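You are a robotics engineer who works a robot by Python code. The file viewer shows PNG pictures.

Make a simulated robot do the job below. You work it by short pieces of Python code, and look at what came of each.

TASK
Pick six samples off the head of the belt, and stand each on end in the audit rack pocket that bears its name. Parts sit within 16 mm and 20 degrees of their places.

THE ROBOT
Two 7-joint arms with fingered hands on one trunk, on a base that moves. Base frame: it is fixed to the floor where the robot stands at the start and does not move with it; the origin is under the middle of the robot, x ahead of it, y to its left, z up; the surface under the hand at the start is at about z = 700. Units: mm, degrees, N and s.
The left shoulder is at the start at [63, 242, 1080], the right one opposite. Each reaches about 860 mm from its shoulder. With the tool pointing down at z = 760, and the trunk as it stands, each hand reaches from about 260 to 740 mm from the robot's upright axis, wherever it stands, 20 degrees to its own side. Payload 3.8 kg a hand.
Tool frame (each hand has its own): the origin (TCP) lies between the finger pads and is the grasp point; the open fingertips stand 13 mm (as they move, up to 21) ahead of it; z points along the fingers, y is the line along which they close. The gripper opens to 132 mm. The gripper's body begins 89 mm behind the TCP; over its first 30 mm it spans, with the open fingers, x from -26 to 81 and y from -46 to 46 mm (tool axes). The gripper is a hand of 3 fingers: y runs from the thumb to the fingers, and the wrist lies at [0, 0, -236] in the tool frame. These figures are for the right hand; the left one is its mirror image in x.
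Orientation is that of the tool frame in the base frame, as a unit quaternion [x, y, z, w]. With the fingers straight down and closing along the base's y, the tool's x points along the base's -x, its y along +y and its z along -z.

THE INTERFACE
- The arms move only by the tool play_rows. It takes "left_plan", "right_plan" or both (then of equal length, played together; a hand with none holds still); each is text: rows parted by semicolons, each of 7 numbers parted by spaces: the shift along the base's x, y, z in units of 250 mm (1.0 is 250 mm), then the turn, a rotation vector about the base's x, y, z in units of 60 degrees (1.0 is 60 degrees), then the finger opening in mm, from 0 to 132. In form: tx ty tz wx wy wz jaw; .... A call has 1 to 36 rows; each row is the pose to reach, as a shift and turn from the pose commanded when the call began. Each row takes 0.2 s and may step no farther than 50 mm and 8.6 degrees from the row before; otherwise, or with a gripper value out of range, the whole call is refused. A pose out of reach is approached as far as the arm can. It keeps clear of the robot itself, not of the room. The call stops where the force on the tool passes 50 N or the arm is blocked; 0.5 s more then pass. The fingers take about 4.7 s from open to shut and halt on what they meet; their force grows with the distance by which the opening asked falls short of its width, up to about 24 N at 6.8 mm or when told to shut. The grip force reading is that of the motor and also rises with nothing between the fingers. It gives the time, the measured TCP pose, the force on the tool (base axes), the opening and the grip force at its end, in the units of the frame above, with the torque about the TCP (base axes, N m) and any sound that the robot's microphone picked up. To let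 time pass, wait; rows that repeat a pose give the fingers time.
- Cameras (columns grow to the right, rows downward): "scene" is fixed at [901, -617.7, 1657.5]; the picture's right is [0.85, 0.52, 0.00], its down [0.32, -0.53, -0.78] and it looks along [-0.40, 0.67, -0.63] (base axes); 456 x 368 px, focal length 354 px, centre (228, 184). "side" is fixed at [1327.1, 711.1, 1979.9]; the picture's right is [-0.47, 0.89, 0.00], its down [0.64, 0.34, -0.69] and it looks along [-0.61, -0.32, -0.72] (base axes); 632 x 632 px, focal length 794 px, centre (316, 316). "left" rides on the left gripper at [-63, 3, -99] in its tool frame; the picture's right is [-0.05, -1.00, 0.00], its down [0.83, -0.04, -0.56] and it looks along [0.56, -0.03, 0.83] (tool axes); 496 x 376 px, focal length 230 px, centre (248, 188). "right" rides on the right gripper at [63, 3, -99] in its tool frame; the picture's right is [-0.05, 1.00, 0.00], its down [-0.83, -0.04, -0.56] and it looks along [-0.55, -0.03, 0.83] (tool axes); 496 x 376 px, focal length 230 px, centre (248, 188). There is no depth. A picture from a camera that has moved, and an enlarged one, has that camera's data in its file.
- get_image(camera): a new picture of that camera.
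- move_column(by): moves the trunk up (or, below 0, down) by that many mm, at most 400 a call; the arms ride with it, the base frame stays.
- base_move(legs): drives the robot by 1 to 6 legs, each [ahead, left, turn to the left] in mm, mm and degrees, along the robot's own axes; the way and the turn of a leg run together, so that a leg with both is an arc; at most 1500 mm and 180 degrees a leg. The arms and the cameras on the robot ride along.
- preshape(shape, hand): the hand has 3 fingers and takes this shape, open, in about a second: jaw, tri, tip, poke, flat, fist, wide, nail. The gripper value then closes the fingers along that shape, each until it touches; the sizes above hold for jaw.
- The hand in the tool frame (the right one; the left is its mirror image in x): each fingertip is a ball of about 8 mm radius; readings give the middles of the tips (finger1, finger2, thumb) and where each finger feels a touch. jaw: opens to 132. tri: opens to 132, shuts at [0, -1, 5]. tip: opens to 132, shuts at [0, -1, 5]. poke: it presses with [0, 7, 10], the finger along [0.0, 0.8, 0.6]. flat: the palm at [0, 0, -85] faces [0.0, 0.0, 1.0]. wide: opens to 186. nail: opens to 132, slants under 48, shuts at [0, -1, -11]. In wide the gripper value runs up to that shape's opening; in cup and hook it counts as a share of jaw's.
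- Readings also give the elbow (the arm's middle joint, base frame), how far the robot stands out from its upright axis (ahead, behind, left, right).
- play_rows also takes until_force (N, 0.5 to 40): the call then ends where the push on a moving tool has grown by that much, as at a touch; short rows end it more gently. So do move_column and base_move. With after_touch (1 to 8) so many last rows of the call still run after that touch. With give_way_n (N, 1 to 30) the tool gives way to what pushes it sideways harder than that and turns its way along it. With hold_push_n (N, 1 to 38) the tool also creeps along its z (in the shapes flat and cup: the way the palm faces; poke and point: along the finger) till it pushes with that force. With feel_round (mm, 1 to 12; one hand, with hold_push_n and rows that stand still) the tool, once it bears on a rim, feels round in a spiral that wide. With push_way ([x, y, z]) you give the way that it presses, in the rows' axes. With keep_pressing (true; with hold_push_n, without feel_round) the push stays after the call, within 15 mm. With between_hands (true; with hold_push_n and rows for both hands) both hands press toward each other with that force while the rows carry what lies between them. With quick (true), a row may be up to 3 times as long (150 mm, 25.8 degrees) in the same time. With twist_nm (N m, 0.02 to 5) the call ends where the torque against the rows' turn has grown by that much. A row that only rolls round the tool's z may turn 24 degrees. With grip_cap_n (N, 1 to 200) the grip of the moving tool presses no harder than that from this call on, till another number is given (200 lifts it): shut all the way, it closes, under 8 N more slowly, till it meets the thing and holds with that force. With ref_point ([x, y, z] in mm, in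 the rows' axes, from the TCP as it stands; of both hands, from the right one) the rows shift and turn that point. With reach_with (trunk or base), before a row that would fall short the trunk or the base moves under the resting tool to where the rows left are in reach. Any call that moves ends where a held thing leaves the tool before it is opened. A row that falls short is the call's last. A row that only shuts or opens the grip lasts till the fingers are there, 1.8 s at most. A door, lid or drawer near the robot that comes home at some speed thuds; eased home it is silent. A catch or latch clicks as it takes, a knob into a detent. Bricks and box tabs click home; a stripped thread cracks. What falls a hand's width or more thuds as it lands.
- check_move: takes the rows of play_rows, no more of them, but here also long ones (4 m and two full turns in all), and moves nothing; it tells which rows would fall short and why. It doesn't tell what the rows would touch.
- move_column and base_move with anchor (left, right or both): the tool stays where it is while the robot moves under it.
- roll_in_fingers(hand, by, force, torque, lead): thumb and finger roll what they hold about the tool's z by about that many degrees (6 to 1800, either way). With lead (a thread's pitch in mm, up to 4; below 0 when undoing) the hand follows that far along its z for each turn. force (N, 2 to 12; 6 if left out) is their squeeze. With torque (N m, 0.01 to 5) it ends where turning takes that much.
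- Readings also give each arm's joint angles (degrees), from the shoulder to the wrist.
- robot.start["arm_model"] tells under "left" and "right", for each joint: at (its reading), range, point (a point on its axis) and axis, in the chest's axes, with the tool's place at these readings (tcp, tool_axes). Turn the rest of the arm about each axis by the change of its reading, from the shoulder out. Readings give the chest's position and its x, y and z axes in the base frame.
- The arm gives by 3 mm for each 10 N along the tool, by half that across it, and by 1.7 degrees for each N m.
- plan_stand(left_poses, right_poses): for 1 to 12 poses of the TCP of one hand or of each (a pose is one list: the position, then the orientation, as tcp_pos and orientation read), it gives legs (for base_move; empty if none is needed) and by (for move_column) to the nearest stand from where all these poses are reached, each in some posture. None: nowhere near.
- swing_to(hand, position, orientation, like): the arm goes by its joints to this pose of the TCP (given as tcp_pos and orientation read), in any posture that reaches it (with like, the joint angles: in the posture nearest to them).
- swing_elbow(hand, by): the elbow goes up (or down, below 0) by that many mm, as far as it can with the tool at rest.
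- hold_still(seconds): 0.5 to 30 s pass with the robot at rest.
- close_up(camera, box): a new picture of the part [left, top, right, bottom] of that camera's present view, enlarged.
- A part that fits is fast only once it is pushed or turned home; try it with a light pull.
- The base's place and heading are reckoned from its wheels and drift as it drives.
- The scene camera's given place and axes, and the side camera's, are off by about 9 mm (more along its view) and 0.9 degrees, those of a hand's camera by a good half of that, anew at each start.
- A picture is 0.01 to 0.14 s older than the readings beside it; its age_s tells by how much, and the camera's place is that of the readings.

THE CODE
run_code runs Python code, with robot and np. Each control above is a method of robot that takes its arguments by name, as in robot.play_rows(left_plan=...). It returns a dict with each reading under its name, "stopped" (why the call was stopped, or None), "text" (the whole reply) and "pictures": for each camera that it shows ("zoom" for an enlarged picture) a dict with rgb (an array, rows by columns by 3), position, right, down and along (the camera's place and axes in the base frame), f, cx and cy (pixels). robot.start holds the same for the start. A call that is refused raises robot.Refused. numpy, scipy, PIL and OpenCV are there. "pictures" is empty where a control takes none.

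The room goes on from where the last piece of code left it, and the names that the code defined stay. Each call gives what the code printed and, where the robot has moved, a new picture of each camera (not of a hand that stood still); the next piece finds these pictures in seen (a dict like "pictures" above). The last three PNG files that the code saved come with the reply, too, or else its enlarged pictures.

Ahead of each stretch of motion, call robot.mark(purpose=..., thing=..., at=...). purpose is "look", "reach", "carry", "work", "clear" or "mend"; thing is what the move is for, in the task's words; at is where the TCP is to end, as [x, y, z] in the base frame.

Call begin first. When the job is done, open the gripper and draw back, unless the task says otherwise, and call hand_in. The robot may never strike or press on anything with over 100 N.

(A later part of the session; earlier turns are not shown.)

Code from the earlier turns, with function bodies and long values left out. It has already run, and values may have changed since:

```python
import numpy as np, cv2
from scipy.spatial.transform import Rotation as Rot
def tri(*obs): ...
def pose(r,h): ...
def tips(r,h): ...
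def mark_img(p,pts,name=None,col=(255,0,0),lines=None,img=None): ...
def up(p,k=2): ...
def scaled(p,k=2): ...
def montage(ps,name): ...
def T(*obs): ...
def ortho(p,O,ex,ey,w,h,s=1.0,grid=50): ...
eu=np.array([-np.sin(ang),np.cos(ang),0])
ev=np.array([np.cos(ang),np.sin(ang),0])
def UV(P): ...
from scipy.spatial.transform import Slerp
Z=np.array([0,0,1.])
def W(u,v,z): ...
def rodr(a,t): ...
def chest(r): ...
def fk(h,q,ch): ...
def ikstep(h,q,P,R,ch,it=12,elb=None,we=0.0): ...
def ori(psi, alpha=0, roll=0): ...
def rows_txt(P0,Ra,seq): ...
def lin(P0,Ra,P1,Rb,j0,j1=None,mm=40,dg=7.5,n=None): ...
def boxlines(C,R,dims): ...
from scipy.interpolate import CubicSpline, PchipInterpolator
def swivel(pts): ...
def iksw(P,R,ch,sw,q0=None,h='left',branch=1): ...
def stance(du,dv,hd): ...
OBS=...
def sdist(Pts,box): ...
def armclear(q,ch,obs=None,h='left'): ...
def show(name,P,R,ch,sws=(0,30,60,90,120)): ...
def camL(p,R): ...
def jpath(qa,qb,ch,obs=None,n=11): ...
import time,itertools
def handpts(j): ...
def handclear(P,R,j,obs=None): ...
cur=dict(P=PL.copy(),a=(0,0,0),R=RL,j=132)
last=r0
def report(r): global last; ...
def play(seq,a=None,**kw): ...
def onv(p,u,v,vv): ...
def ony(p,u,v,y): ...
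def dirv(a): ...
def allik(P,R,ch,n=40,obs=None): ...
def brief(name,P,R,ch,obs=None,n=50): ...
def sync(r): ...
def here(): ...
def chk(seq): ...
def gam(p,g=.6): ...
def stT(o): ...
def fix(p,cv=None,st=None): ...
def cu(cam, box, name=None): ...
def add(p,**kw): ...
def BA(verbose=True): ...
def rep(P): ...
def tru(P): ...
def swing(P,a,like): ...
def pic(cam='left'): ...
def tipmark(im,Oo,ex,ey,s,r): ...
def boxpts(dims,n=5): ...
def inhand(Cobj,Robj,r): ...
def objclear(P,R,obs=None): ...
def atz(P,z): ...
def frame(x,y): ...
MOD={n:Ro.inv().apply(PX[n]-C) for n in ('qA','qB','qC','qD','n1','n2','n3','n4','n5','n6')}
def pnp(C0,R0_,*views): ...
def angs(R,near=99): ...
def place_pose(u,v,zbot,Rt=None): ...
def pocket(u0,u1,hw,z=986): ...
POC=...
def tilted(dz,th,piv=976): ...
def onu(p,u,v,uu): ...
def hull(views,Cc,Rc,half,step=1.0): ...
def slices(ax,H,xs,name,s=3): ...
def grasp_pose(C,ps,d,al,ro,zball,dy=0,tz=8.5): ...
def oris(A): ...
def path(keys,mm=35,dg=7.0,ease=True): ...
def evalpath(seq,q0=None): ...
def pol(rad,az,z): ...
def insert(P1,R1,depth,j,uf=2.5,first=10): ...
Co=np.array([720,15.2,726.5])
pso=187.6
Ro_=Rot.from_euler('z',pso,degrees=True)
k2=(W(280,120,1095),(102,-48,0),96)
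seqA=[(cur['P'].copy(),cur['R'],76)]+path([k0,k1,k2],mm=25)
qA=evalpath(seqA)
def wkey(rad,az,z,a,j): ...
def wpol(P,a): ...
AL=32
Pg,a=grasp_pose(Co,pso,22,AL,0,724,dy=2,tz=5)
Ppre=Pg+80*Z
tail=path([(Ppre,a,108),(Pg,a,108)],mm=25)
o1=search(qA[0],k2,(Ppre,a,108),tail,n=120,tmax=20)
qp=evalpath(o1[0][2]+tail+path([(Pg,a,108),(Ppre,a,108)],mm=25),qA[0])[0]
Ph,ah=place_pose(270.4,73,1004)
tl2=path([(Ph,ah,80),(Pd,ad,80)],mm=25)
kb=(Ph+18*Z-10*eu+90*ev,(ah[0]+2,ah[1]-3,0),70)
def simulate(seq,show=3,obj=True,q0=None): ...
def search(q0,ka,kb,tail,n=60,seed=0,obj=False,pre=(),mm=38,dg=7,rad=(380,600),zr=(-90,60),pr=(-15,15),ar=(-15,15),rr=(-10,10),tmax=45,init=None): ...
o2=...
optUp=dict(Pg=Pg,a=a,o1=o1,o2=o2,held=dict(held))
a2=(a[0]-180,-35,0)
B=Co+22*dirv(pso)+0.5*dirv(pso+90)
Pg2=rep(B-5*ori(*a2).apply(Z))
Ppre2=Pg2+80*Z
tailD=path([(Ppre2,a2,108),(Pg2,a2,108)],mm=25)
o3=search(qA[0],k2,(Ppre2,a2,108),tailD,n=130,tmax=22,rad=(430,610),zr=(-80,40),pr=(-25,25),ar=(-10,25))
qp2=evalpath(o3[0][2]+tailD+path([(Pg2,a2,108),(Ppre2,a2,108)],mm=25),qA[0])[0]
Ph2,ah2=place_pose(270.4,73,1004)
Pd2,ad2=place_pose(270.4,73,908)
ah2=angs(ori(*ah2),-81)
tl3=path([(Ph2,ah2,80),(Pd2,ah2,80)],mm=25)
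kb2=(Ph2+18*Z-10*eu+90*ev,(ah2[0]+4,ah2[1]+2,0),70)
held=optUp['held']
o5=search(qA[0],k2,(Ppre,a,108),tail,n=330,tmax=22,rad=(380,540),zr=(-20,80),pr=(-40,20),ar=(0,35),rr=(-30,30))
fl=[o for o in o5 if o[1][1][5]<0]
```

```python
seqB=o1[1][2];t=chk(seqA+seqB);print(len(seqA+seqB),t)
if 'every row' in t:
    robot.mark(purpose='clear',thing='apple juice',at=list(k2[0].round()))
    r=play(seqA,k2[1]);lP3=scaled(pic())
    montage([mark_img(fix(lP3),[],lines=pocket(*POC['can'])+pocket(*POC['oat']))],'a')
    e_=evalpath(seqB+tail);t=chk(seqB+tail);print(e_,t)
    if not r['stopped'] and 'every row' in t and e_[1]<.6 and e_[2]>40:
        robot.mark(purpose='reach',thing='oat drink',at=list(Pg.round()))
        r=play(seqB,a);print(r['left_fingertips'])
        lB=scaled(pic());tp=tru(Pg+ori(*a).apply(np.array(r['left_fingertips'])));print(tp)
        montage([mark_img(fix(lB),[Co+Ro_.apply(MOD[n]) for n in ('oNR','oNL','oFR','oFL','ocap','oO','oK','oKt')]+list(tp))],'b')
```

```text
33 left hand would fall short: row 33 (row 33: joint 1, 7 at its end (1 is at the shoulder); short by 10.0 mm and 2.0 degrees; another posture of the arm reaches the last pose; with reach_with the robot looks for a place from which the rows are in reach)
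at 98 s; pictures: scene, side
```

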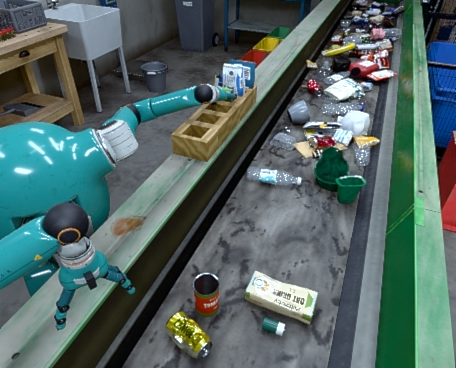

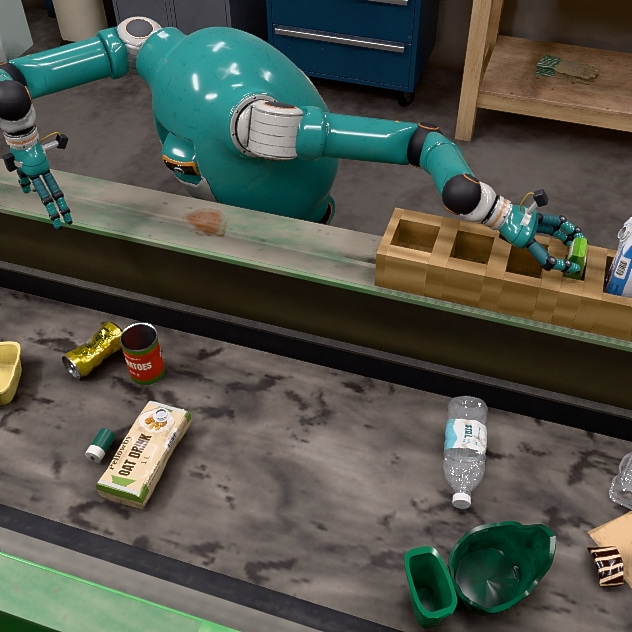

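```python
t=chk(seqA);print(t)
if 'every row' in t:
    robot.mark(purpose='clear',thing='apple juice',at=list(k2[0].round()))
    r=play(seqA,k2[1]);lP3=scaled(pic())
    montage([mark_img(fix(lP3),[],lines=pocket(*POC['can'])+pocket(*POC['oat']))],'a')
    o1=search(last['left_joint angles'],k2,(Ppre,a,108),tail,n=200,tmax=25,rad=(480,610),zr=(-70,70),pr=(-25,10),ar=(-10,15))
    for o in o1[:10]+sorted(o1,key=lambda o:o[0]+o[1][4])[:10]: print(o[0],o[1],chk(o[2]+tail)[:60])
```

```text
every row is in reach
stopped: None | t 101.2
 tcp [ 212.3  555.4 1095.8] uv [ 280.71  121.1  1095.8 ] ang [102.2  -48.     0.07] gap 94.8 grip 0.1 F [-0.1, -0.1, 0.3] T [0.01, -0.01, 0.0]
 q [ -54.    44.1  102.2  104.2 -134.8  107.9  -24.5] elbow [  53.11 -123.72 1104.9 ] sw 112 (93, 'upper', 'rack') chest [  41.4 -218.1 1090.4] [8.3, -203.6, -23.9]
  left joints allow a turn about the tool's z of [150.0, -200.0]
  stops so far 2
  []
24.0 (24, array([  36.,   75.,  -24.,  104., -139.,   68.,  161.]), 58, 47, 12, 46, 99) [[560.0, -1.0, 17.0, -13.0, 1.0, 10.0], [521.0, 1.0, -42.0, 1.0, -5.0, -6.0]]
25.0 (25, array([  37.,   76.,  -25.,  104., -139.,   67.,  161.]), 60, 48, 11, 45, 99) [[539.0, -2.0, 15.0, -16.0, 2.0, 9.0], [520.0, 4.0, -44.0, -0.0, -7.0, -10.0]]
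119 ok of 200
24.0 (24, array([  36.,   75.,  -24.,  104., -139.,   68.,  161.]), 58, 47, 12, 46, 99) left hand would fall short: row 24, 25, 26, 27, 28, 29 (row 
25.0 (25, array([  37.,   76.,  -25.,  104., -139.,   67.,  161.]), 60, 48, 11, 45, 99) every row is in reach
25.0 (25, array([  37.,   76.,  -25.,  104., -139.,   67.,  161.]), 60, 48, 11, 46, 99) left hand would fall short: row 25, 26, 27, 28, 29, 30 (row 
25.0 (25, array([  37.,   76.,  -25.,  104., -139.,   67.,  161.]), 60, 48, 12, 49, 99) every row is in reach
25.2 (25, array([  36.,   74.,  -23.,  104., -140.,   68.,  160.]), 55, 41, 12, 46, 99) left hand would fall short: row 25, 26, 27, 28, 29, 30 (row 
25.4 (25, array([  36.,   75.,  -24.,  104., -140.,   68.,  160.]), 54, 44, 11, 50, 99) left hand would fall short: row 25, 26, 27, 28, 29, 30 (row 
25.5 (25, array([  37.,   76.,  -26.,  104., -139.,   67.,  161.]), 61, 50, 15, 50, 99) every row is in reach
25.6 (24, array([  36.,   74.,  -23.,  104., -140.,   68.,  160.]), 51, 41, 12, 46, 99) every row is in reach
26.0 (26, array([  36.,   74.,  -22.,  104., -140.,   69.,  159.]), 55, 40, 12, 50, 99) every row is in reach
26.0 (24, array([  37.,   76.,  -25.,  104., -139.,   68.,  161.]), 59, 48, 12, 49, 99) left hand would fall short: row 24, 25, 26, 27, 28, 29 (row 
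24.0 (24, array([  36.,   75.,  -24.,  104., -139.,   68.,  161.]), 58, 47, 12, 46, 99) left hand would fall short: row 24, 25, 26, 27, 28, 29 (row 
25.0 (25, array([  37.,   76.,  -25.,  104., -139.,   67.,  161.]), 60, 48, 11, 45, 99) every row is in reach
25.0 (25, array([  37.,   76.,  -25.,  104., -139.,   67.,  161.]), 60, 48, 11, 46, 99) left hand would fall short: row 25, 26, 27, 28, 29, 30 (row 
25.4 (25, array([  36.,   75.,  -24.,  104., -140.,   68.,  160.]), 54, 44, 11, 50, 99) left hand would fall short: row 25, 26, 27, 28, 29, 30 (row 
25.0 (25, array([  37.,   76.,  -25.,  104., -139.,   67.,  161.]), 60, 48, 12, 49, 99) every row is in reach
25.2 (25, array([  36.,   74.,  -23.,  104., -140.,   68.,  160.]), 55, 41, 12, 46, 99) left hand would fall short: row 25, 26, 27, 28, 29, 30 (row 
25.6 (24, array([  36.,   74.,  -23.,  104., -140.,   68.,  160.]), 51, 41, 12, 46, 99) every row is in reach
26.0 (26, array([  36.,   74.,  -22.,  104., -140.,   69.,  159.]), 55, 40, 12, 50, 99) every row is in reach
26.0 (24, array([  37.,   76.,  -25.,  104., -139.,   68.,  161.]), 59, 48, 12, 49, 99) left hand would fall short: row 24, 25, 26, 27, 28, 29 (row 
27.4 (25, array([  36.,   75.,  -23.,  104., -140.,   68.,  160.]), 49, 44, 11, 57, 99) every row is in reach
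at 101 s; pictures: scene, left, side, a.png
```

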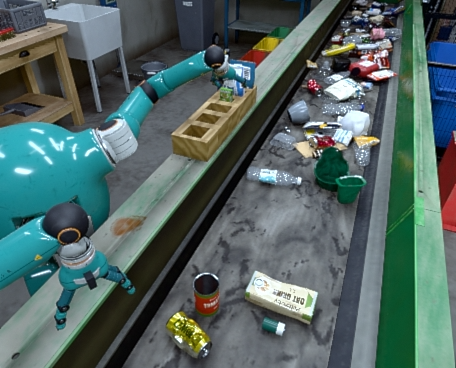

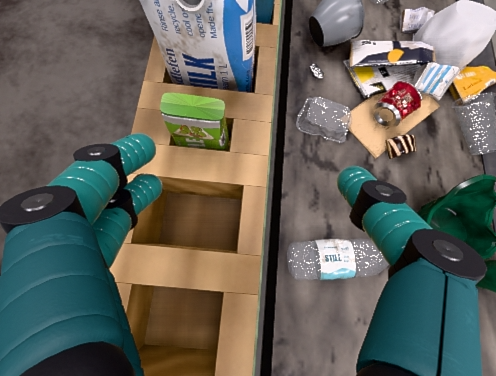

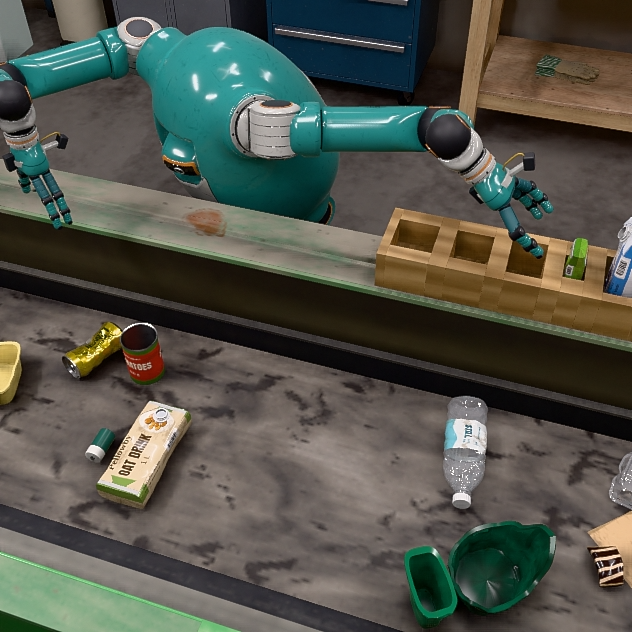

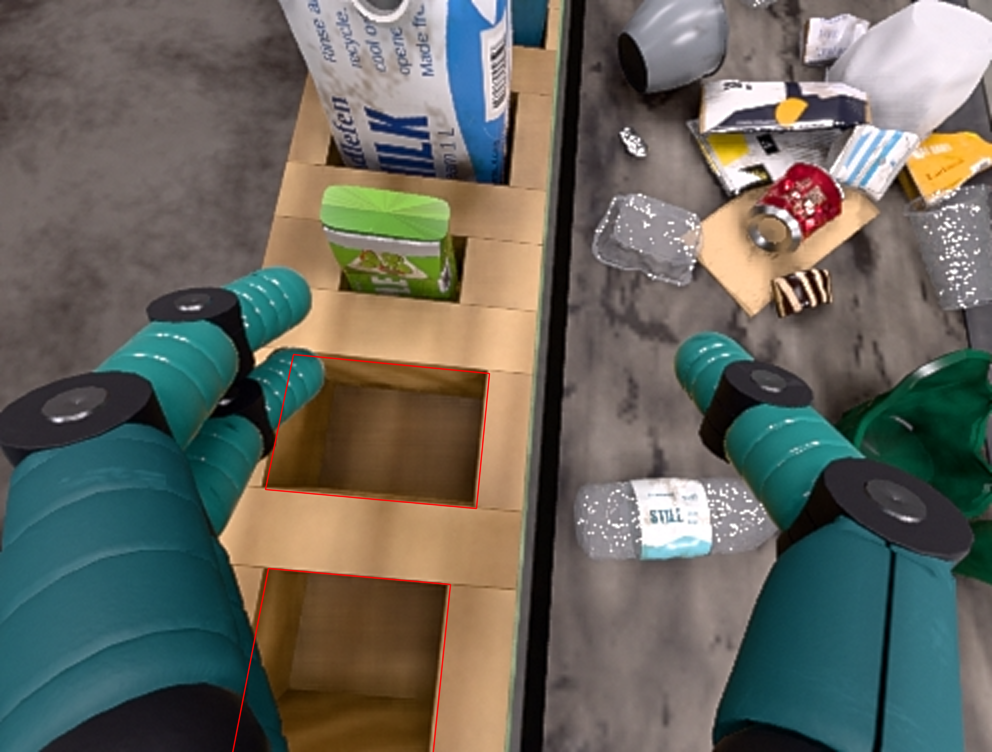

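```python
def bump(seq,dz):
    n=len(seq);return [(P+dz*Z*np.sin(np.pi*(i+1)/n)**2,R,j) for i,(P,R,j) in enumerate(seq)]
sel=None
for o in o1[:45]:
    if min(o[1][2],o[1][3])<38 or o[1][5]<42: continue
    ok=[('every row' in chk(bump(o[2],dz)+tail)) for dz in (0,12,25)]
    if all(ok): sel=o;break
print(sel and (sel[0],sel[1],sel[3].round()))
if sel:
    simulate(sel[2],3,obj=False)
    robot.mark(purpose='reach',thing='oat drink',at=list(Pg.round()))
    r=play(sel[2],a);print(r['left_fingertips'])
    lB=scaled(pic());tp=tru(Pg+ori(*a).apply(np.array(r['left_fingertips'])));print(tp)
    montage([mark_img(fix(lB),[Co+Ro_.apply(MOD[n]) for n in ('oNR','oNL','oFR','oFL','ocap','oO','oK','oKt')]+list(tp))],'b')
```

```text
(25.0, (25, array([  37.,   76.,  -25.,  104., -139.,   67.,  161.]), 60, 48, 11, 45, 99), array([[539.,  -2.,  15., -16.,   2.,   9.],
       [520.,   4., -44.,  -0.,  -7., -10.]]))
0 [ 273.  135. 1088.] [102. -46.   1.] [ -54   47  101  103 -134  110  -23] 0 el [  56. -108. 1106.] (86, 'upper', 'rack') (74, 'apple') 
3 [ 223.  222. 1042.] [105. -34.   7.] [ -55   63   93   91 -122  115  -11] 0 el [  63.  -20. 1134.] (78, 'upper', 'rack') (45, 'rack') 
6 [166. 301. 992.] [111. -23.   9.] [ -49   78   82   76 -110  115    2] 0 el [  48.   64. 1136.] (79, 'upper', 'rack') (87, 'rack') 
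9 [104. 371. 936.] [120. -15.   8.] [-36  88  63  64 -98 108  16] 0 el [  22.  127. 1128.] (75, 'upper', 'rack') (145, 'bottle') 
12 [ 43. 429. 869.] [136.  -9.  -0.] [-26  92  43  67 -89  92  42] 0 el [   8.  152. 1118.] (67, 'upper', 'rack') (118, 'bottle') 
15 [-27. 475. 817.] [154.  -3.  -8.] [-16  99  20  74 -84  74  73] 0 el [ -15.  182. 1128.] (81, 'upper', 'rack') (93, 'belt') 
18 [-130.  504.  809.] [170.   8.  -9.] [ 10 104  -7  86 -86  64 105] 0 el [ -38.  206. 1140.] (101, 'upper', 'rack') (84, 'belt') 
21 [-239.  515.  808.] [181.  21.  -5.] [  28   95  -14   99 -108   67  137] 0 el [ -45.  220. 1090.] (70, 'upper', 'rack') (85, 'belt') 
24 [-330.  512.  808.] [188.  32.   0.] [  39   84  -19  109 -129   73  160] 0 el [ -69.  238. 1035.] (61, 'upper', 'rack') (88, 'belt') 
stopped: None | t 108.0
 tcp [693.2  12.6 808. ] uv [-330.64  511.17  808.  ] ang [-172.1    32.23   -0.1 ] gap 106.2 grip 0.1 F [-0.3, 0.3, 0.5] T [0.01, -0.01, 0.01]
 q [  33.7   70.3   -5.1  109.3 -137.3   83.8  150.7] elbow [-80.04 226.67 966.3 ] sw 109 (31, 'upper', 'ledge') chest [  42.8 -218.7 1092.6] [8.3, -203.6, -23.9]
  left joints allow a turn about the tool's z of [340.0, -50.0]
  stops so far 2
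  []
[[-12.1, 61.1, 5.4], [11.4, 61.2, 5.5], [0.4, -63.2, 3.6]]
[[696.58 -51.58 717.25]
 [716.4  -49.04 729.62]
 [689.7   72.9  725.4 ]]
at 108 s; pictures: scene, left, side, b.png
```

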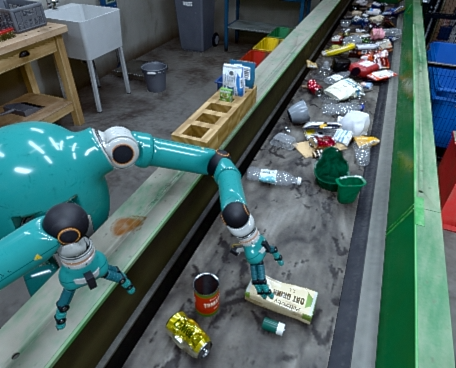

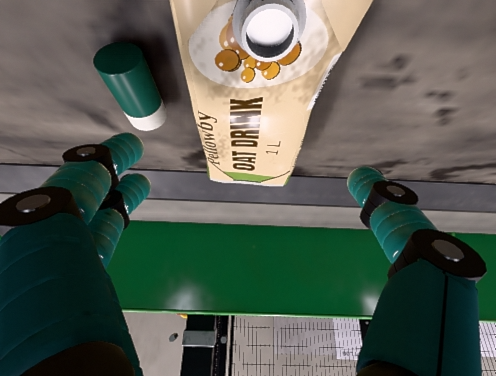

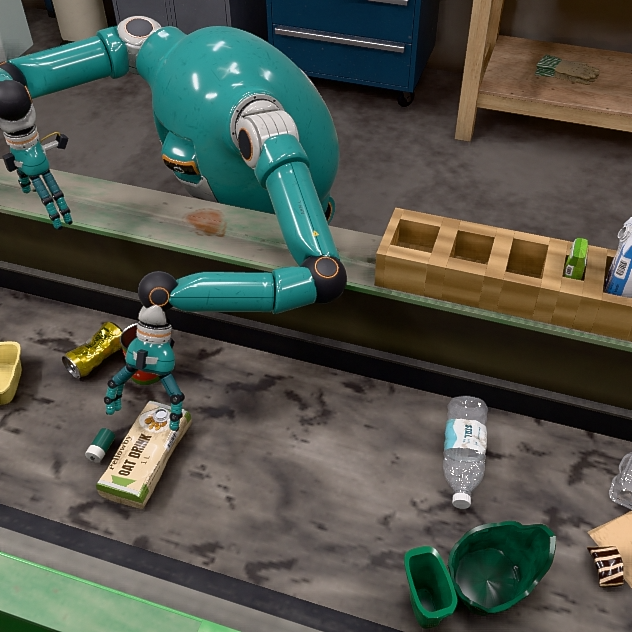

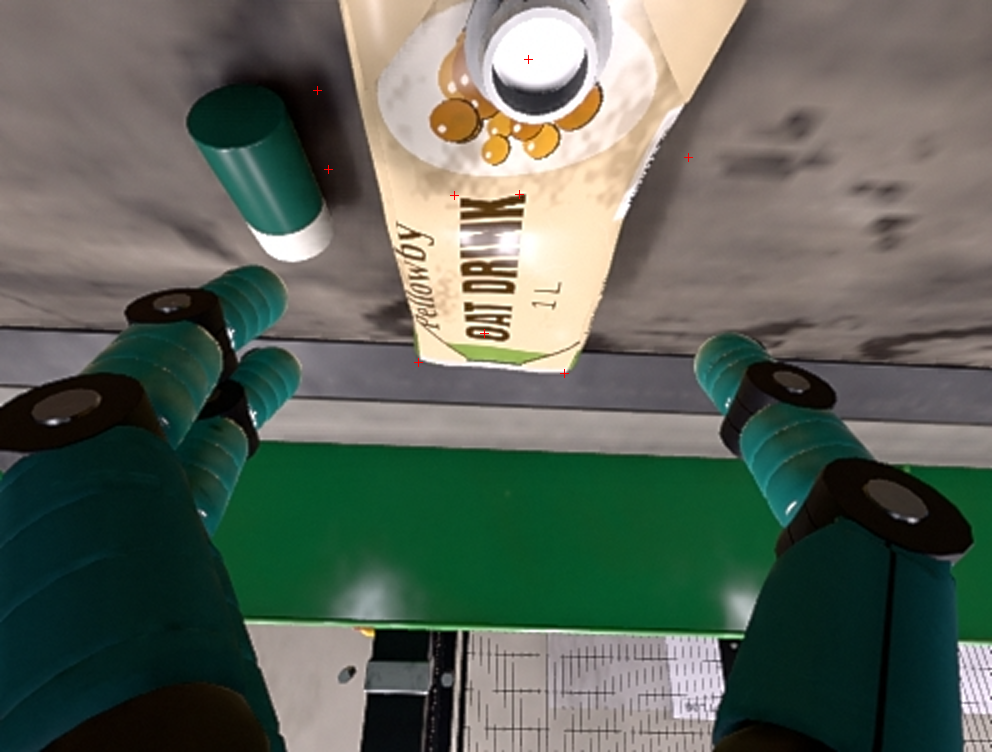

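```python
vh=(lB,dict(ocap=(539,66),oK=(526,194),oKt=(460,198),oO=(487,333),oFR=(420,361),oFL=(566,372)))
Cn,Rn=pnp(Co,Ro_,vh);dl=Cn-Co;dl[2]=0;print(Cn-Co,Rn.as_euler('ZYX',degrees=True))
Pg,a=grasp_pose(Co+dl,pso,23,AL,0,724,dy=2,tz=5)
tail=path([here(),(Pg+35*Z,a,106),(Pg,a,104)],mm=18);print(chk(tail));simulate(tail,1,obj=False)
ch=chest(last)
for sw in (100,92):
    q,e=iksw(cur['P'],cur['R'],ch,sw,np.array(last['left_joint angles']));print(sw,q.round(),UV(fk('left',q,ch)[2][3]),evalpath(tail,q))
```

```text
pnp rms 0.27
[-0.46  1.63  0.52] [-172.77   -0.65    0.45]
every row is in reach
0 [-330.  512.  800.] [188.  32.   0.] [  33   70   -5  109 -137   83  150] 0 el [-79. 223. 966.] (28, 'upper', 'ledge') (81, 'belt') 
1 [-329.  511.  784.] [188.  32.   0.] [  32   69   -6  108 -139   81  150] 0 el [-79. 219. 959.] (21, 'upper', 'ledge') (65, 'belt') 
2 [-329.  511.  768.] [188.  32.   0.] [  31   68   -7  107 -141   79  151] 0 el [-80. 216. 951.] (14, 'upper', 'ledge') (49, 'belt') 
3 [-329.  511.  752.] [188.  32.   0.] [  31   66   -8  106 -143   78  151] 0 el [-82. 213. 944.] (6, 'upper', 'ledge') (33, 'belt') 
4 [-329.  511.  736.] [188.  32.   0.] [  31   65  -10  105 -144   76  151] 0 el [-84. 210. 937.] (0, 'upper', 'ledge') (16, 'belt') 
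5 [-329.  511.  728.] [188.  32.   0.] [  30   64  -10  104 -145   75  151] 0 el [-85. 208. 933.] (-4, 'upper', 'ledge') (8, 'belt') 
100 [  35.   77.  -11.  109. -133.   78.  155.] [ -71.84  231.96 1001.88] (array([  32.36,   70.19,  -16.74,  104.02, -142.06,   71.18,  155.98]), np.float64(0.0), 23, 2)
92 [  38.   83.  -19.  109. -130.   73.  160.] [ -69.22  238.42 1033.99] (array([  35.54,   75.52,  -24.26,  104.23, -139.59,   67.33,  161.05]), np.float64(0.0), 49, 2)
at 108 s; pictures: scene, side
```

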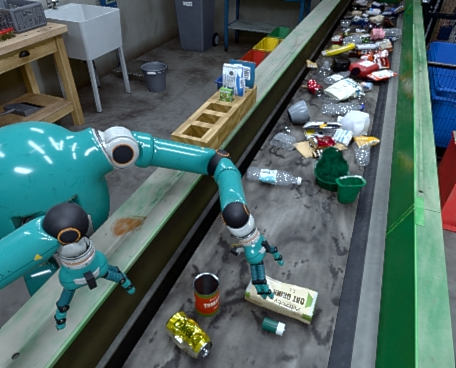

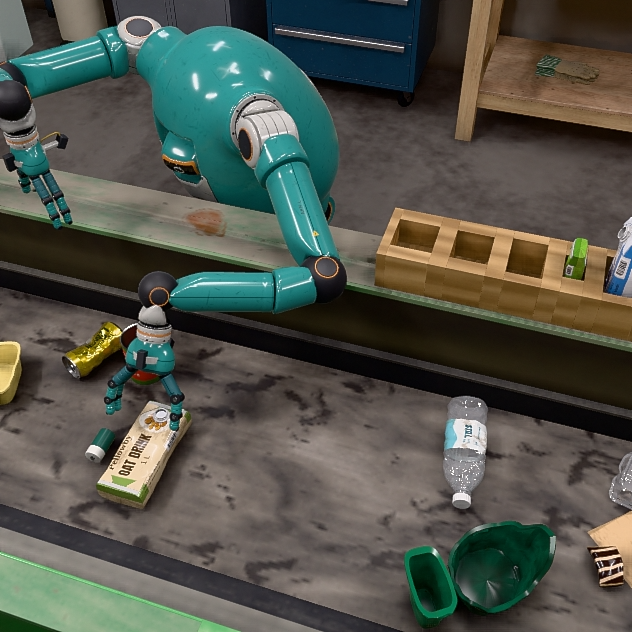

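```python
r=robot.swing_elbow(hand='left',by=45);report(r)
e_=evalpath(tail);print(e_)
if e_[2]>=18 and 'every row' in chk(tail):
    r=play(tail[:3]);e_=evalpath(tail[3:]);print(e_)
    if e_[2]>=12 and not r['stopped']:
        r=play(tail[3:],a)
        if not r['stopped'] and 'left_touch' not in r:
            r=play([(cur['P'],cur['R'],68)]*2,grip_cap_n=11);print(r['left_fingertips'],tru(tips(r,'left')))
lG=scaled(pic());montage([lG],'a');montage([cu('side',[80,370,225,515]),scaled(cu('scene',[235,255,335,340]),1.7)],'b')
```

```text
stopped: None | t 108.9
 tcp [693.4  12.7 808.2] uv [-330.57  511.38  808.2 ] ang [-172.2    32.26   -0.13] gap 106.2 grip 0.0 F [0.0, -0.6, 0.2] T [-0.01, 0.0, 0.02]
 q [  35.6   77.9  -12.6  109.5 -132.9   78.   156.5] elbow [ -72.24  232.36 1007.1 ] sw 99 (53, 'upper', 'rack') chest [  43.  -218.8 1092.4] [8.3, -203.6, -23.9]
  stops so far 2
  []
(array([  32.77,   71.17,  -17.88,  104.12, -141.58,   70.55,  156.88]), np.float64(0.0), 27, 2)
stopped: None | t 110.0
 tcp [693.   14.  768.1] uv [-329.22  511.19  768.1 ] ang [-172.09   32.01   -0.12] gap 106.2 grip 0.0 F [-0.5, 0.5, -0.1] T [0.02, 0.0, -0.02]
 q [  34.2   74.1  -15.1  106.9 -137.6   74.7  156.5] elbow [-78.05 227.49 985.1 ] sw 99 (44, 'upper', 'ledge') chest [  42.9 -218.8 1092.4] [8.4, -203.6, -23.9]
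  left joints allow a turn about the tool's z of [350.0, -50.0]
  stops so far 2
  []
(array([  32.65,   70.89,  -17.54,  104.09, -141.71,   70.73,  156.6 ]), np.float64(0.0), 26, 2)
stopped: None | t 110.9
 tcp [693.   14.  728.4] uv [-329.22  511.19  728.4 ] ang [-172.2    32.12   -0.14] gap 104.7 grip 0.1 F [-0.1, 0.8, -0.4] T [0.02, -0.01, 0.0]
 q [  33.7   71.1  -18.4  104.  -141.7   71.1  157.1] elbow [-79.76 223.58 966.4 ] sw 99 (28, 'upper', 'ledge') chest [  43.  -218.4 1092.5] [8.3, -203.6, -23.9]
  left joints allow a turn about the tool's z of [360.0, -50.0]
  stops so far 2
  []
stopped: None | t 112.1
 tcp [692.9  14.  728.8] uv [-329.21  511.09  728.8 ] ang [-172.2    32.12   -0.14] gap 85.7 grip 10.8 F [0.1, -0.1, 1.0] T [-0.02, 0.02, -0.02]
 q [  33.7   71.2  -18.4  104.  -141.7   71.1  157.2] elbow [-79.76 223.58 966.4 ] sw 99 (29, 'upper', 'ledge') chest [  43.  -218.4 1092.5] [8.4, -203.6, -23.9]
  left_mean force [-0.12, 0.17, 0.31]
  left_touch [[-11.7, 44.4, 5.6], [11.3, 44.3, 4.2], [-0.1, -46.7, 3.0]]
  right_mean force [-0.03, 0.0, -0.2]
  left joints allow a turn about the tool's z of [360.0, -50.0]
  stops so far 2
  []
[[-11.7, 50.3, 6.7], [12.3, 49.4, 5.0], [0.4, -52.8, 5.3]] [[695.27 -39.71 716.78]
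 [714.4  -36.24 730.98]
 [690.83  63.71 724.65]]
at 112 s; pictures: scene, left, side, a.png, b.png
```

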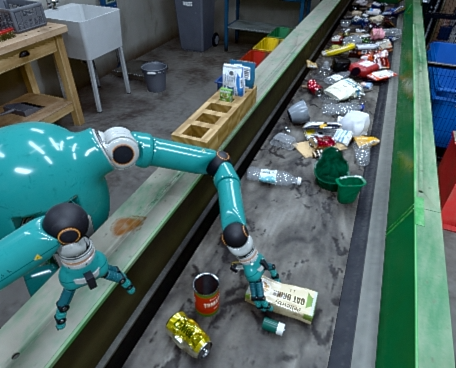

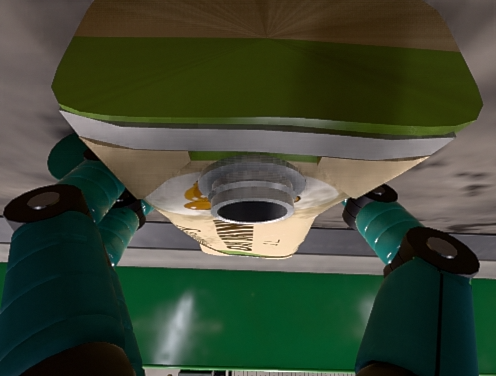

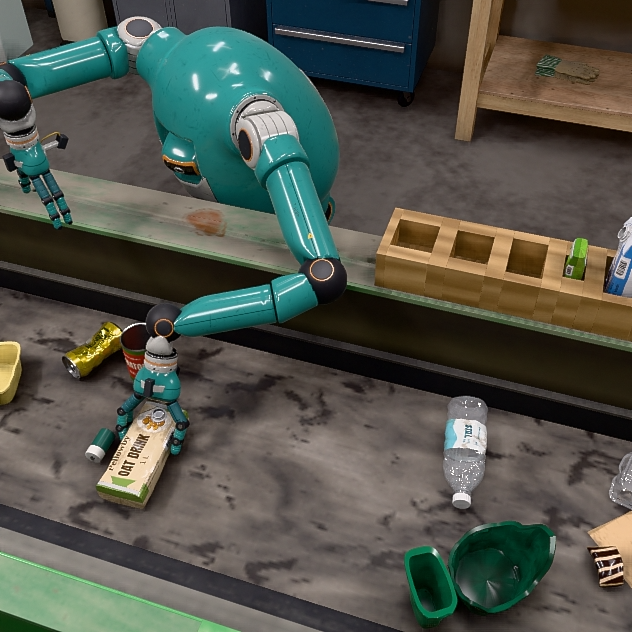

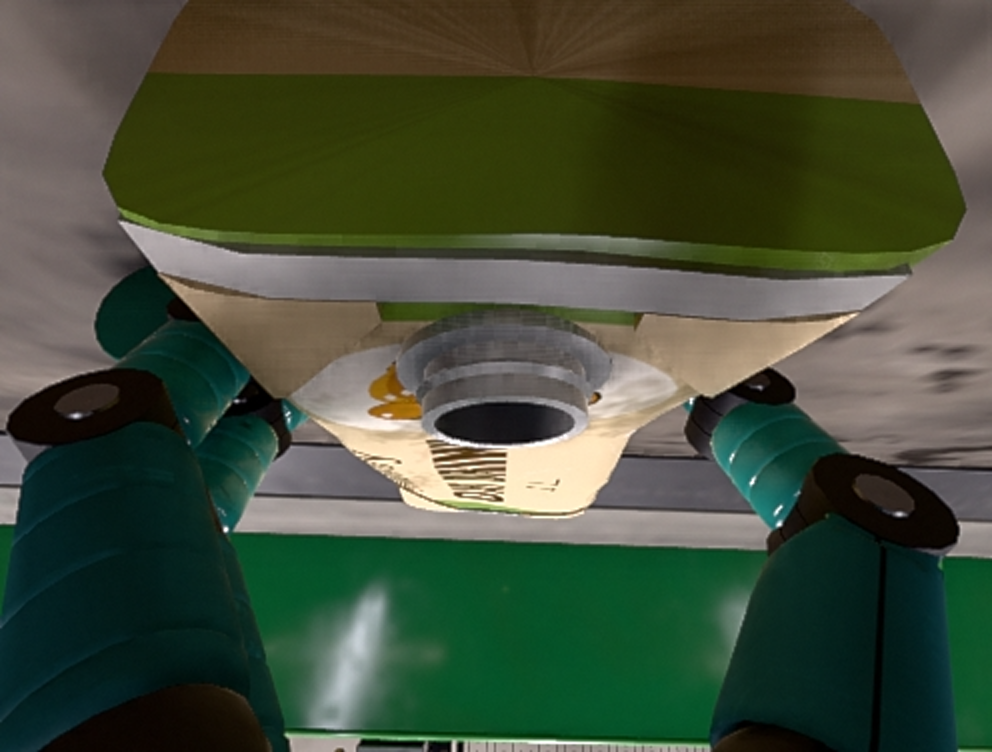

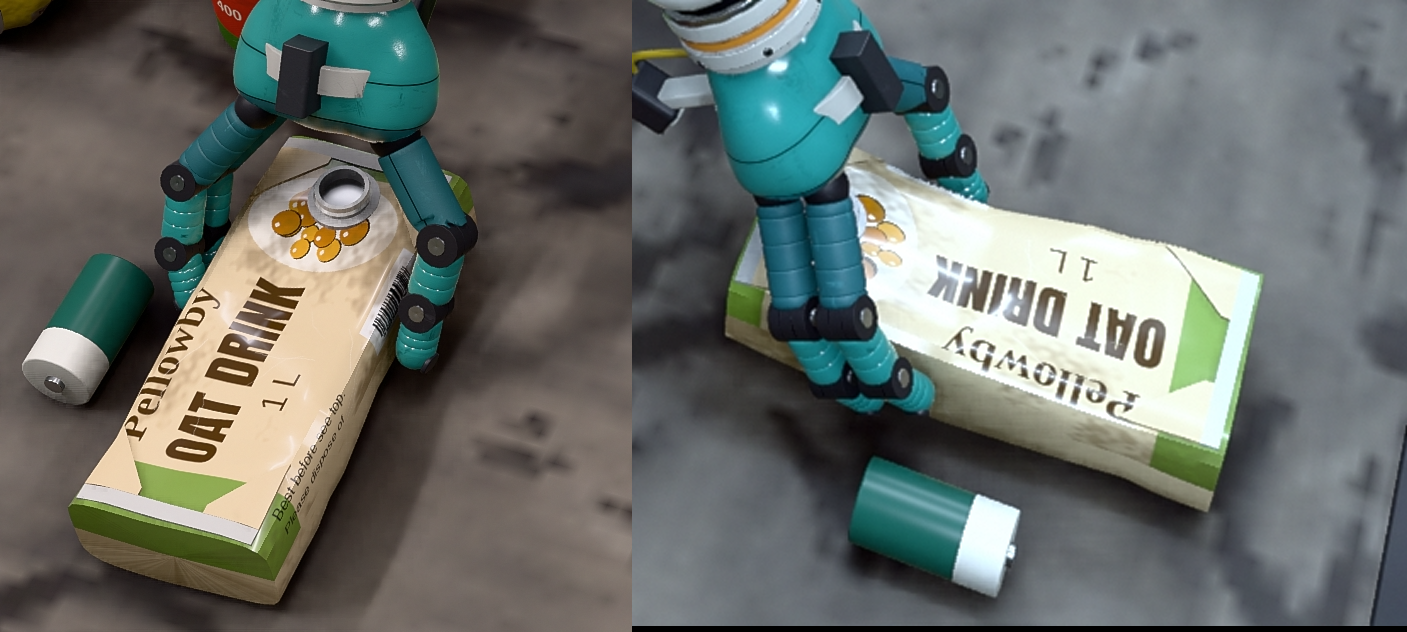

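```python
robot.mark(purpose='carry',thing='oat drink',at=list(rep(W(268,71,1032)).round()))
rG=r;P0=cur['P'].copy();r=play([(P0+z*Z,cur['R'],68) for z in (4,12,25,42,62,78)])
lH=scaled(pic());montage([lG,lH],'a')
oh=dict(oNR=(118,220),oNL=(911,276),ocap=(504,421),oFR=(408,505),oFL=(582,514))
Cn,Rn=pnp(Co,Ro_,(lG,oh));c_,R_=inhand(Cn,Rn,rG);print(Cn-Co,Rn.as_euler('ZYX',degrees=True),c_)
held=dict(c=c_,R=R_,dims=np.array([200,92,56]))
Ph,ah=place_pose(270.4,73,1004);Pd,ad=place_pose(270.4,73,908);tl2=path([(Ph,ah,68),(Pd,ad,68)],mm=25)
kb=(Ph+18*Z-10*eu+90*ev,(ah[0]+2,ah[1]-3,0),68)
o2=search(last['left_joint angles'],here(),kb,tl2,n=300,obj=True,pre=[(Ph,ah,68)],mm=35,dg=7,tmax=45,rad=(400,600),zr=(-60,40),pr=(0,65),ar=(-25,20),rr=(-25,15))
```

```text
stopped: None | t 113.7
 tcp [691.8  15.1 805.7] uv [-327.95  510.18  805.7 ] ang [-172.24   32.11   -0.03] gap 85.2 grip 10.8 F [0.5, 1.5, -1.0] T [0.01, 0.01, -0.02]
 q [  35.    78.5  -12.7  109.4 -132.5   77.1  156.6] elbow [ -69.43  235.74 1011.7 ] sw 98 (51, 'upper', 'rack') chest [  42.7 -218.4 1091.5] [8.3, -203.6, -23.9]
  left_touch [[-11.7, 44.2, 6.2], [10.9, 42.7, 4.7], [-0.4, -47.7, 3.3]]
  left joints allow a turn about the tool's z of [340.0, -50.0]
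  stops so far 2
  []
pnp rms 1.23
[ 2.82  0.36 -2.63] [-170.26   -0.55    0.24] [21.41 -0.79 19.27]
28.6 (27, array([ -56.,   27.,   89.,  122., -143.,   95.,  -18.]), 51, 55, 14, 123, 30) [[466.0, -5.0, 58.0, 13.0, -2.0, -16.0], [501.0, -8.0, 38.0, 4.0, 11.0, -10.0]]
28.6 (27, array([ -56.,   27.,   89.,  122., -143.,   95.,  -18.]), 51, 55, 14, 123, 30) [[458.0, -5.0, 70.0, 8.0, -6.0, -16.0], [498.0, -9.0, 46.0, 11.0, 10.0, -10.0]]
154 ok of 300
at 114 s; pictures: scene, left, side, a.png
```

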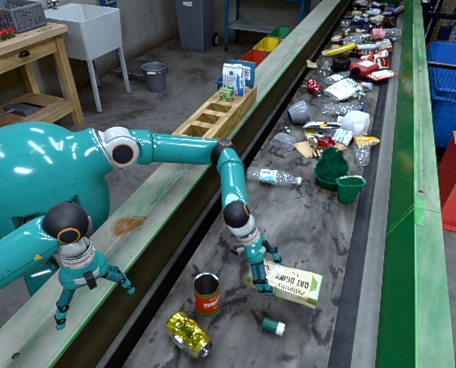

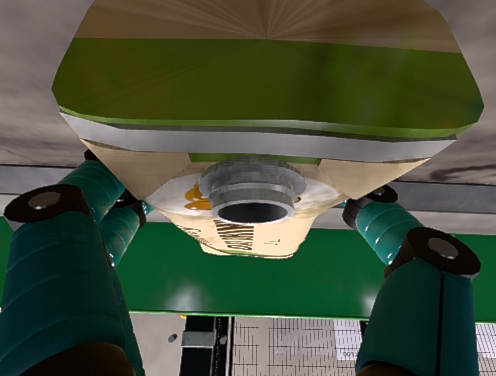

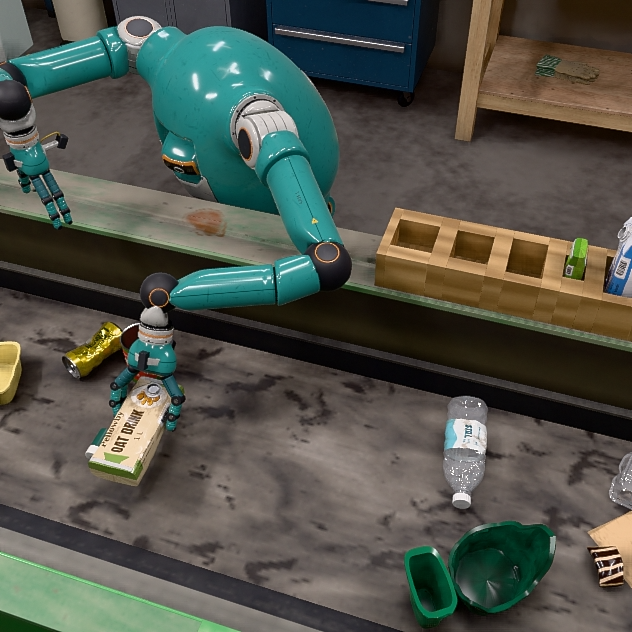

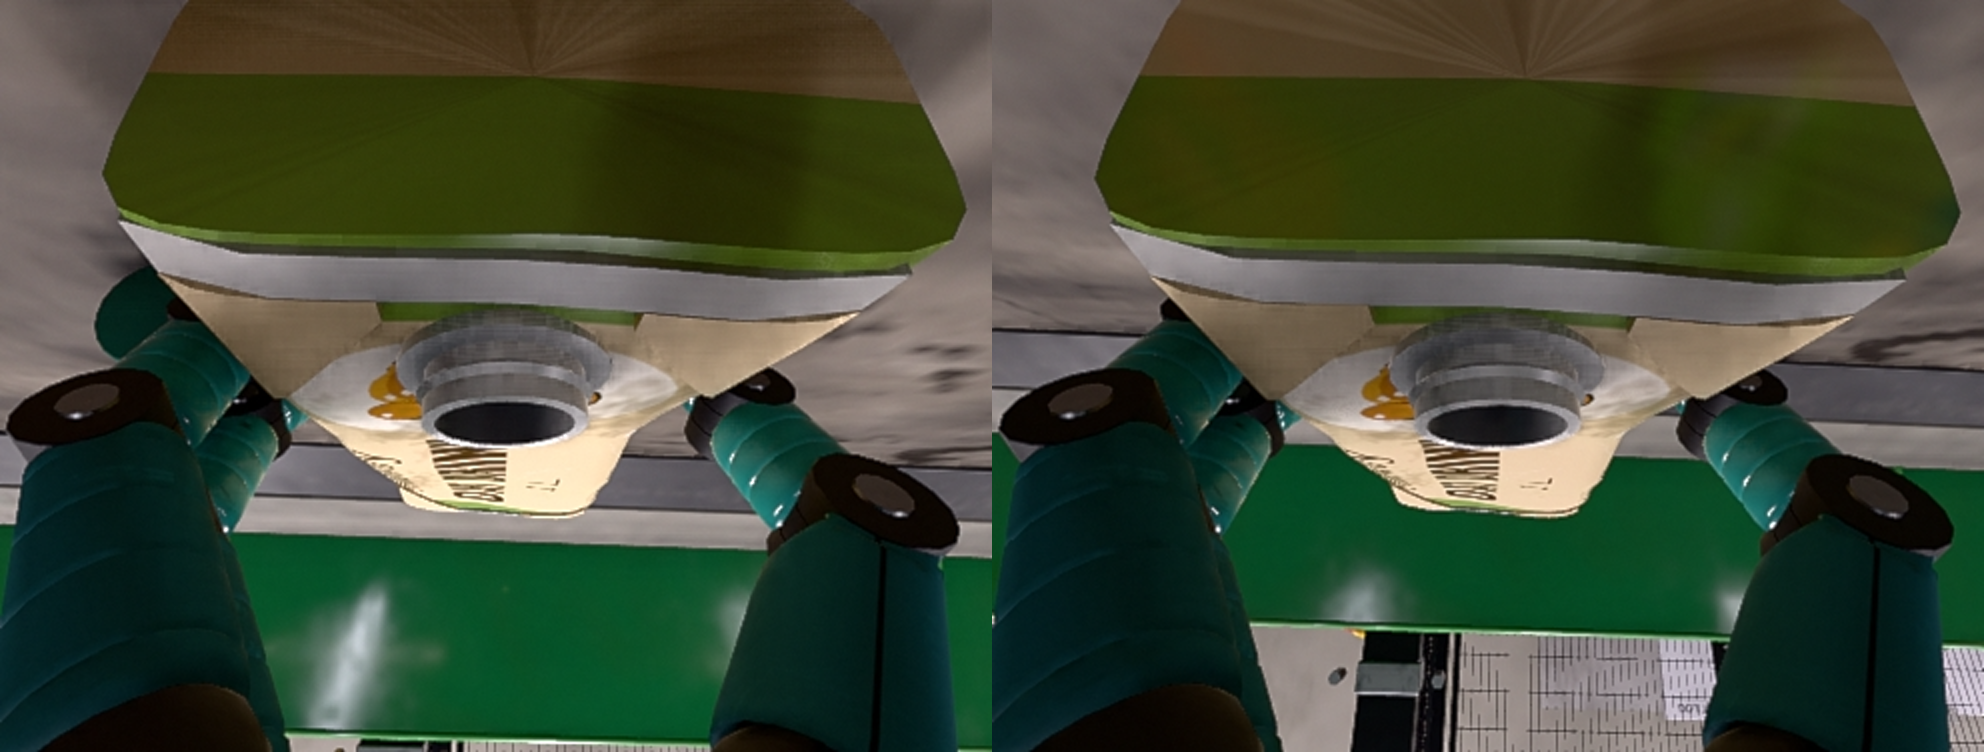

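```python
sel=None
for o in o2[:40]:
    if o[1][2]<48 or len(o[2])>31: continue
    if all('every row' in chk(bump(o[2],dz)+tl2) for dz in (0,10,-10)): sel=o;break
print(sel and (sel[0],sel[1],sel[3].round()))
if sel: simulate(sel[2],1)
```

```text
(28.6, (27, array([ -56.,   27.,   89.,  122., -143.,   95.,  -18.]), 51, 55, 14, 123, 30), array([[466.,  -5.,  58.,  13.,  -2., -16.],
       [501.,  -8.,  38.,   4.,  11., -10.]]))
0 [-315.  506.  816.] [187.  29.  -2.] [  34   81  -11  109 -127   79  154] 0 el [ -64.  232. 1023.] (51, 'upper', 'rack') (95, 'belt') (74, 'belt')
1 [-287.  496.  834.] [186.  24.  -5.] [  33   86   -9  108 -118   82  149] 0 el [ -57.  231. 1051.] (57, 'upper', 'rack') (112, 'belt') (78, 'belt')
2 [-258.  487.  852.] [185.  18.  -8.] [  31   91   -6  106 -110   85  143] 0 el [ -50.  226. 1078.] (67, 'upper', 'rack') (129, 'belt') (83, 'belt')
3 [-230.  477.  870.] [182.  13. -11.] [  26   96   -2  103 -103   87  137] 0 el [ -44.  219. 1105.] (80, 'upper', 'rack') (145, 'belt') (90, 'belt')
4 [-200.  469.  887.] [180.   8. -13.] [ 17 101   6 101 -97  88 130] 0 el [ -40.  210. 1131.] (95, 'upper', 'rack') (162, 'belt') (97, 'belt')
5 [-170.  460.  903.] [176.   4. -15.] [  4 101  20  98 -95  92 122] 0 el [ -33.  201. 1137.] (96, 'upper', 'rack') (178, 'belt') (105, 'belt')
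6 [-140.  452.  919.] [173.  -0. -16.] [  2  97  28  95 -97 101 114] 0 el [ -24.  195. 1122.] (80, 'upper', 'rack') (193, 'belt') (113, 'belt')
7 [-110.  444.  933.] [169.  -4. -16.] [  -1   95   35   93 -100  107  106] 0 el [ -17.  188. 1113.] (69, 'upper', 'rack') (207, 'belt') (122, 'belt')
8 [-78. 437. 946.] [164.  -7. -15.] [  -3   92   41   90 -103  112   96] 0 el [ -10.  180. 1104.] (59, 'upper', 'rack') (220, 'belt') (131, 'belt')
9 [-45. 432. 958.] [158. -10. -15.] [  -6   90   47   87 -106  115   83] 0 el [  -3.  172. 1099.] (53, 'upper', 'rack') (226, 'rack') (140, 'belt')
10 [-13. 427. 969.] [151. -12. -14.] [ -13   90   54   84 -107  115   71] 0 el [   4.  162. 1106.] (57, 'upper', 'rack') (228, 'rack') (148, 'belt')
11 [ 17. 422. 980.] [144. -14. -12.] [ -19   90   60   81 -109  115   59] 0 el [   9.  153. 1112.] (61, 'upper', 'rack') (223, 'rack') (156, 'belt')
12 [ 47. 414. 992.] [137. -17. -11.] [ -25   89   66   79 -111  115   48] 0 el [  14.  143. 1119.] (68, 'upper', 'rack') (213, 'rack') (166, 'belt')
13 [  76.  401. 1007.] [131. -21. -10.] [ -33   89   73   77 -112  115   38] 0 el [  19.  132. 1131.] (78, 'upper', 'rack') (201, 'rack') (158, 'bottle')
14 [ 101.  384. 1025.] [126. -25.  -9.] [ -42   88   81   77 -113  115   31] 0 el [  24.  119. 1145.] (89, 'upper', 'rack') (188, 'rack') (152, 'bottle')
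15 [ 125.  366. 1043.] [122. -30.  -8.] [ -50   86   87   79 -115  115   24] 0 el [  29.  103. 1157.] (98, 'upper', 'rack') (174, 'rack') (154, 'bottle')
16 [ 147.  346. 1061.] [119. -35.  -7.] [ -56   83   91   81 -118  115   19] 0 el [  35.   85. 1167.] (105, 'upper', 'rack') (162, 'rack') (157, 'bottle')
17 [ 169.  325. 1079.] [115. -40.  -6.] [ -59   80   94   85 -122  115   13] 0 el [  41.   65. 1172.] (108, 'upper', 'rack') (151, 'rack') (142, 'rack')
18 [ 189.  302. 1096.] [112. -45.  -5.] [ -62   76   96   89 -125  114    8] 0 el [  47.   41. 1176.] (110, 'upper', 'rack') (140, 'rack') (119, 'rack')
19 [ 207.  277. 1112.] [109. -49.  -4.] [ -64   71   97   93 -128  113    4] 0 el [  51.   13. 1180.] (112, 'upper', 'rack') (134, 'rack') (96, 'rack')
20 [ 225.  250. 1127.] [106. -54.  -3.] [ -66   65   98   98 -131  111   -1] 0 el [  54.  -18. 1181.] (114, 'upper', 'rack') (131, 'rack') (67, 'rack')
21 [ 240.  221. 1139.] [104. -57.  -2.] [ -66   60   99  102 -134  109   -5] 0 el [  54.  -50. 1177.] (116, 'upper', 'rack') (133, 'rack') (41, 'rack')
22 [ 252.  190. 1148.] [102. -60.  -1.] [ -66   53  100  106 -135  106  -10] 0 el [  52.  -85. 1172.] (120, 'upper', 'rack') (133, 'apple') (30, 'rack')
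23 [ 259.  156. 1150.] [100. -60.   0.] [ -66   47  101  110 -135  104  -14] 0 el [  45. -119. 1165.] (127, 'upper', 'rack') (123, 'apple') (32, 'rack')
24 [ 264.  122. 1146.] [ 99. -60.   1.] [ -65   41  102  113 -134  101  -18] 0 el [  36. -152. 1155.] (135, 'upper', 'rack') (116, 'apple') (29, 'rack')
25 [ 268.   88. 1138.] [ 99. -58.   2.] [ -65   35  102  115 -132   99  -22] 0 el [  24. -181. 1144.] (139, 'upper', 'ledge') (108, 'apple') (21, 'rack')
26 [ 269.   71. 1132.] [ 99. -57.   2.] [ -64   32  102  116 -131   99  -23] 0 el [  18. -194. 1139.] (139, 'upper', 'ledge') (104, 'apple') (17, 'rack')
at 114 s; pictures: scene, side
```

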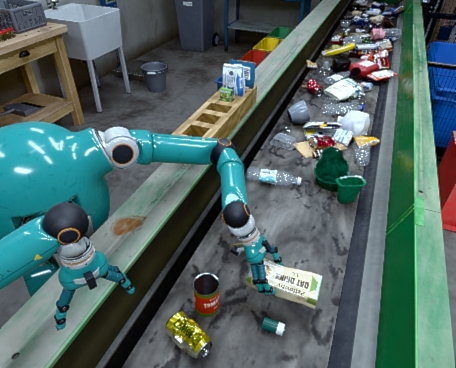

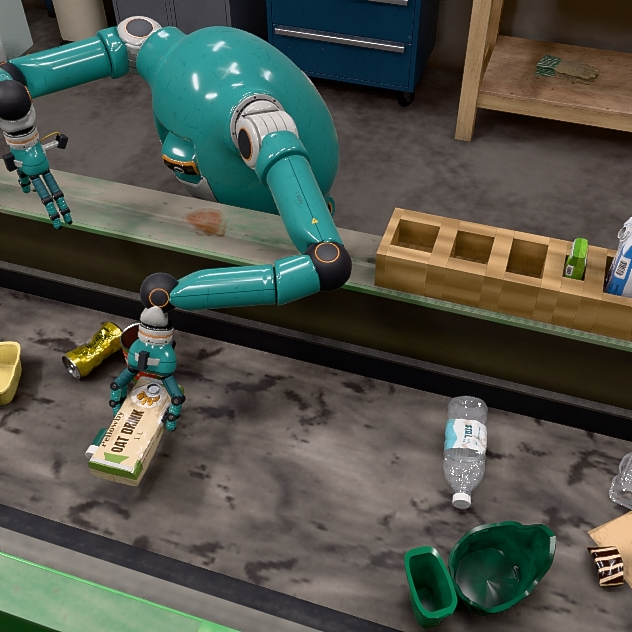

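```python
def resample(seq,n):
    Ps=np.array([cur['P']]+[s[0] for s in seq]);Rs=Rot.concatenate([cur['R']]+[s[1] for s in seq]);js=[cur['j']]+[s[2] for s in seq]
    t=np.arange(len(Ps));tt=np.linspace(0,t[-1],n+1)[1:];f=PchipInterpolator(t,Ps);g=Slerp(t,Rs)
    return [(f(x),g(x),np.interp(x,t,js)) for x in tt]
seq=resample(sel[2],32);t=chk(seq);print(t)
if 'every row' not in t: seq=sel[2]
r=play(seq,ah)
lH3=scaled(pic());cH=scaled(cu('scene',[175,45,275,126]));sH=scaled(cu('side',[470,150,620,300]),1.5)
montage([mark_img(fix(lH3),[],lines=pocket(*POC['oat']))],'a');montage([cH],'b');montage([sH],'c')
```

```text
every row is in reach
stopped: None | t 120.6
 tcp [ 165.4  536.  1132.4] uv [ 268.89   71.75 1132.4 ] ang [ 98.63 -57.08   1.78] gap 85.1 grip 11.4 F [0.2, 0.1, -0.8] T [0.01, -0.01, 0.02]
 q [ -61.    33.4  104.4  115.4 -133.6  101.8  -25.9] elbow [  26.66 -186.22 1121.5 ] sw 107 (136, 'upper', 'rack') chest [  43.2 -217.7 1092. ] [8.4, -203.6, -23.9]
  left_touch [[-12.7, 44.0, 6.0], [11.6, 42.8, 4.4], [-0.1, -47.7, 2.8]]
  left joints allow a turn about the tool's z of [150.0, -210.0]
  stops so far 2
  []
at 121 s; pictures: scene, left, side, a.png, b.png, c.png
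```

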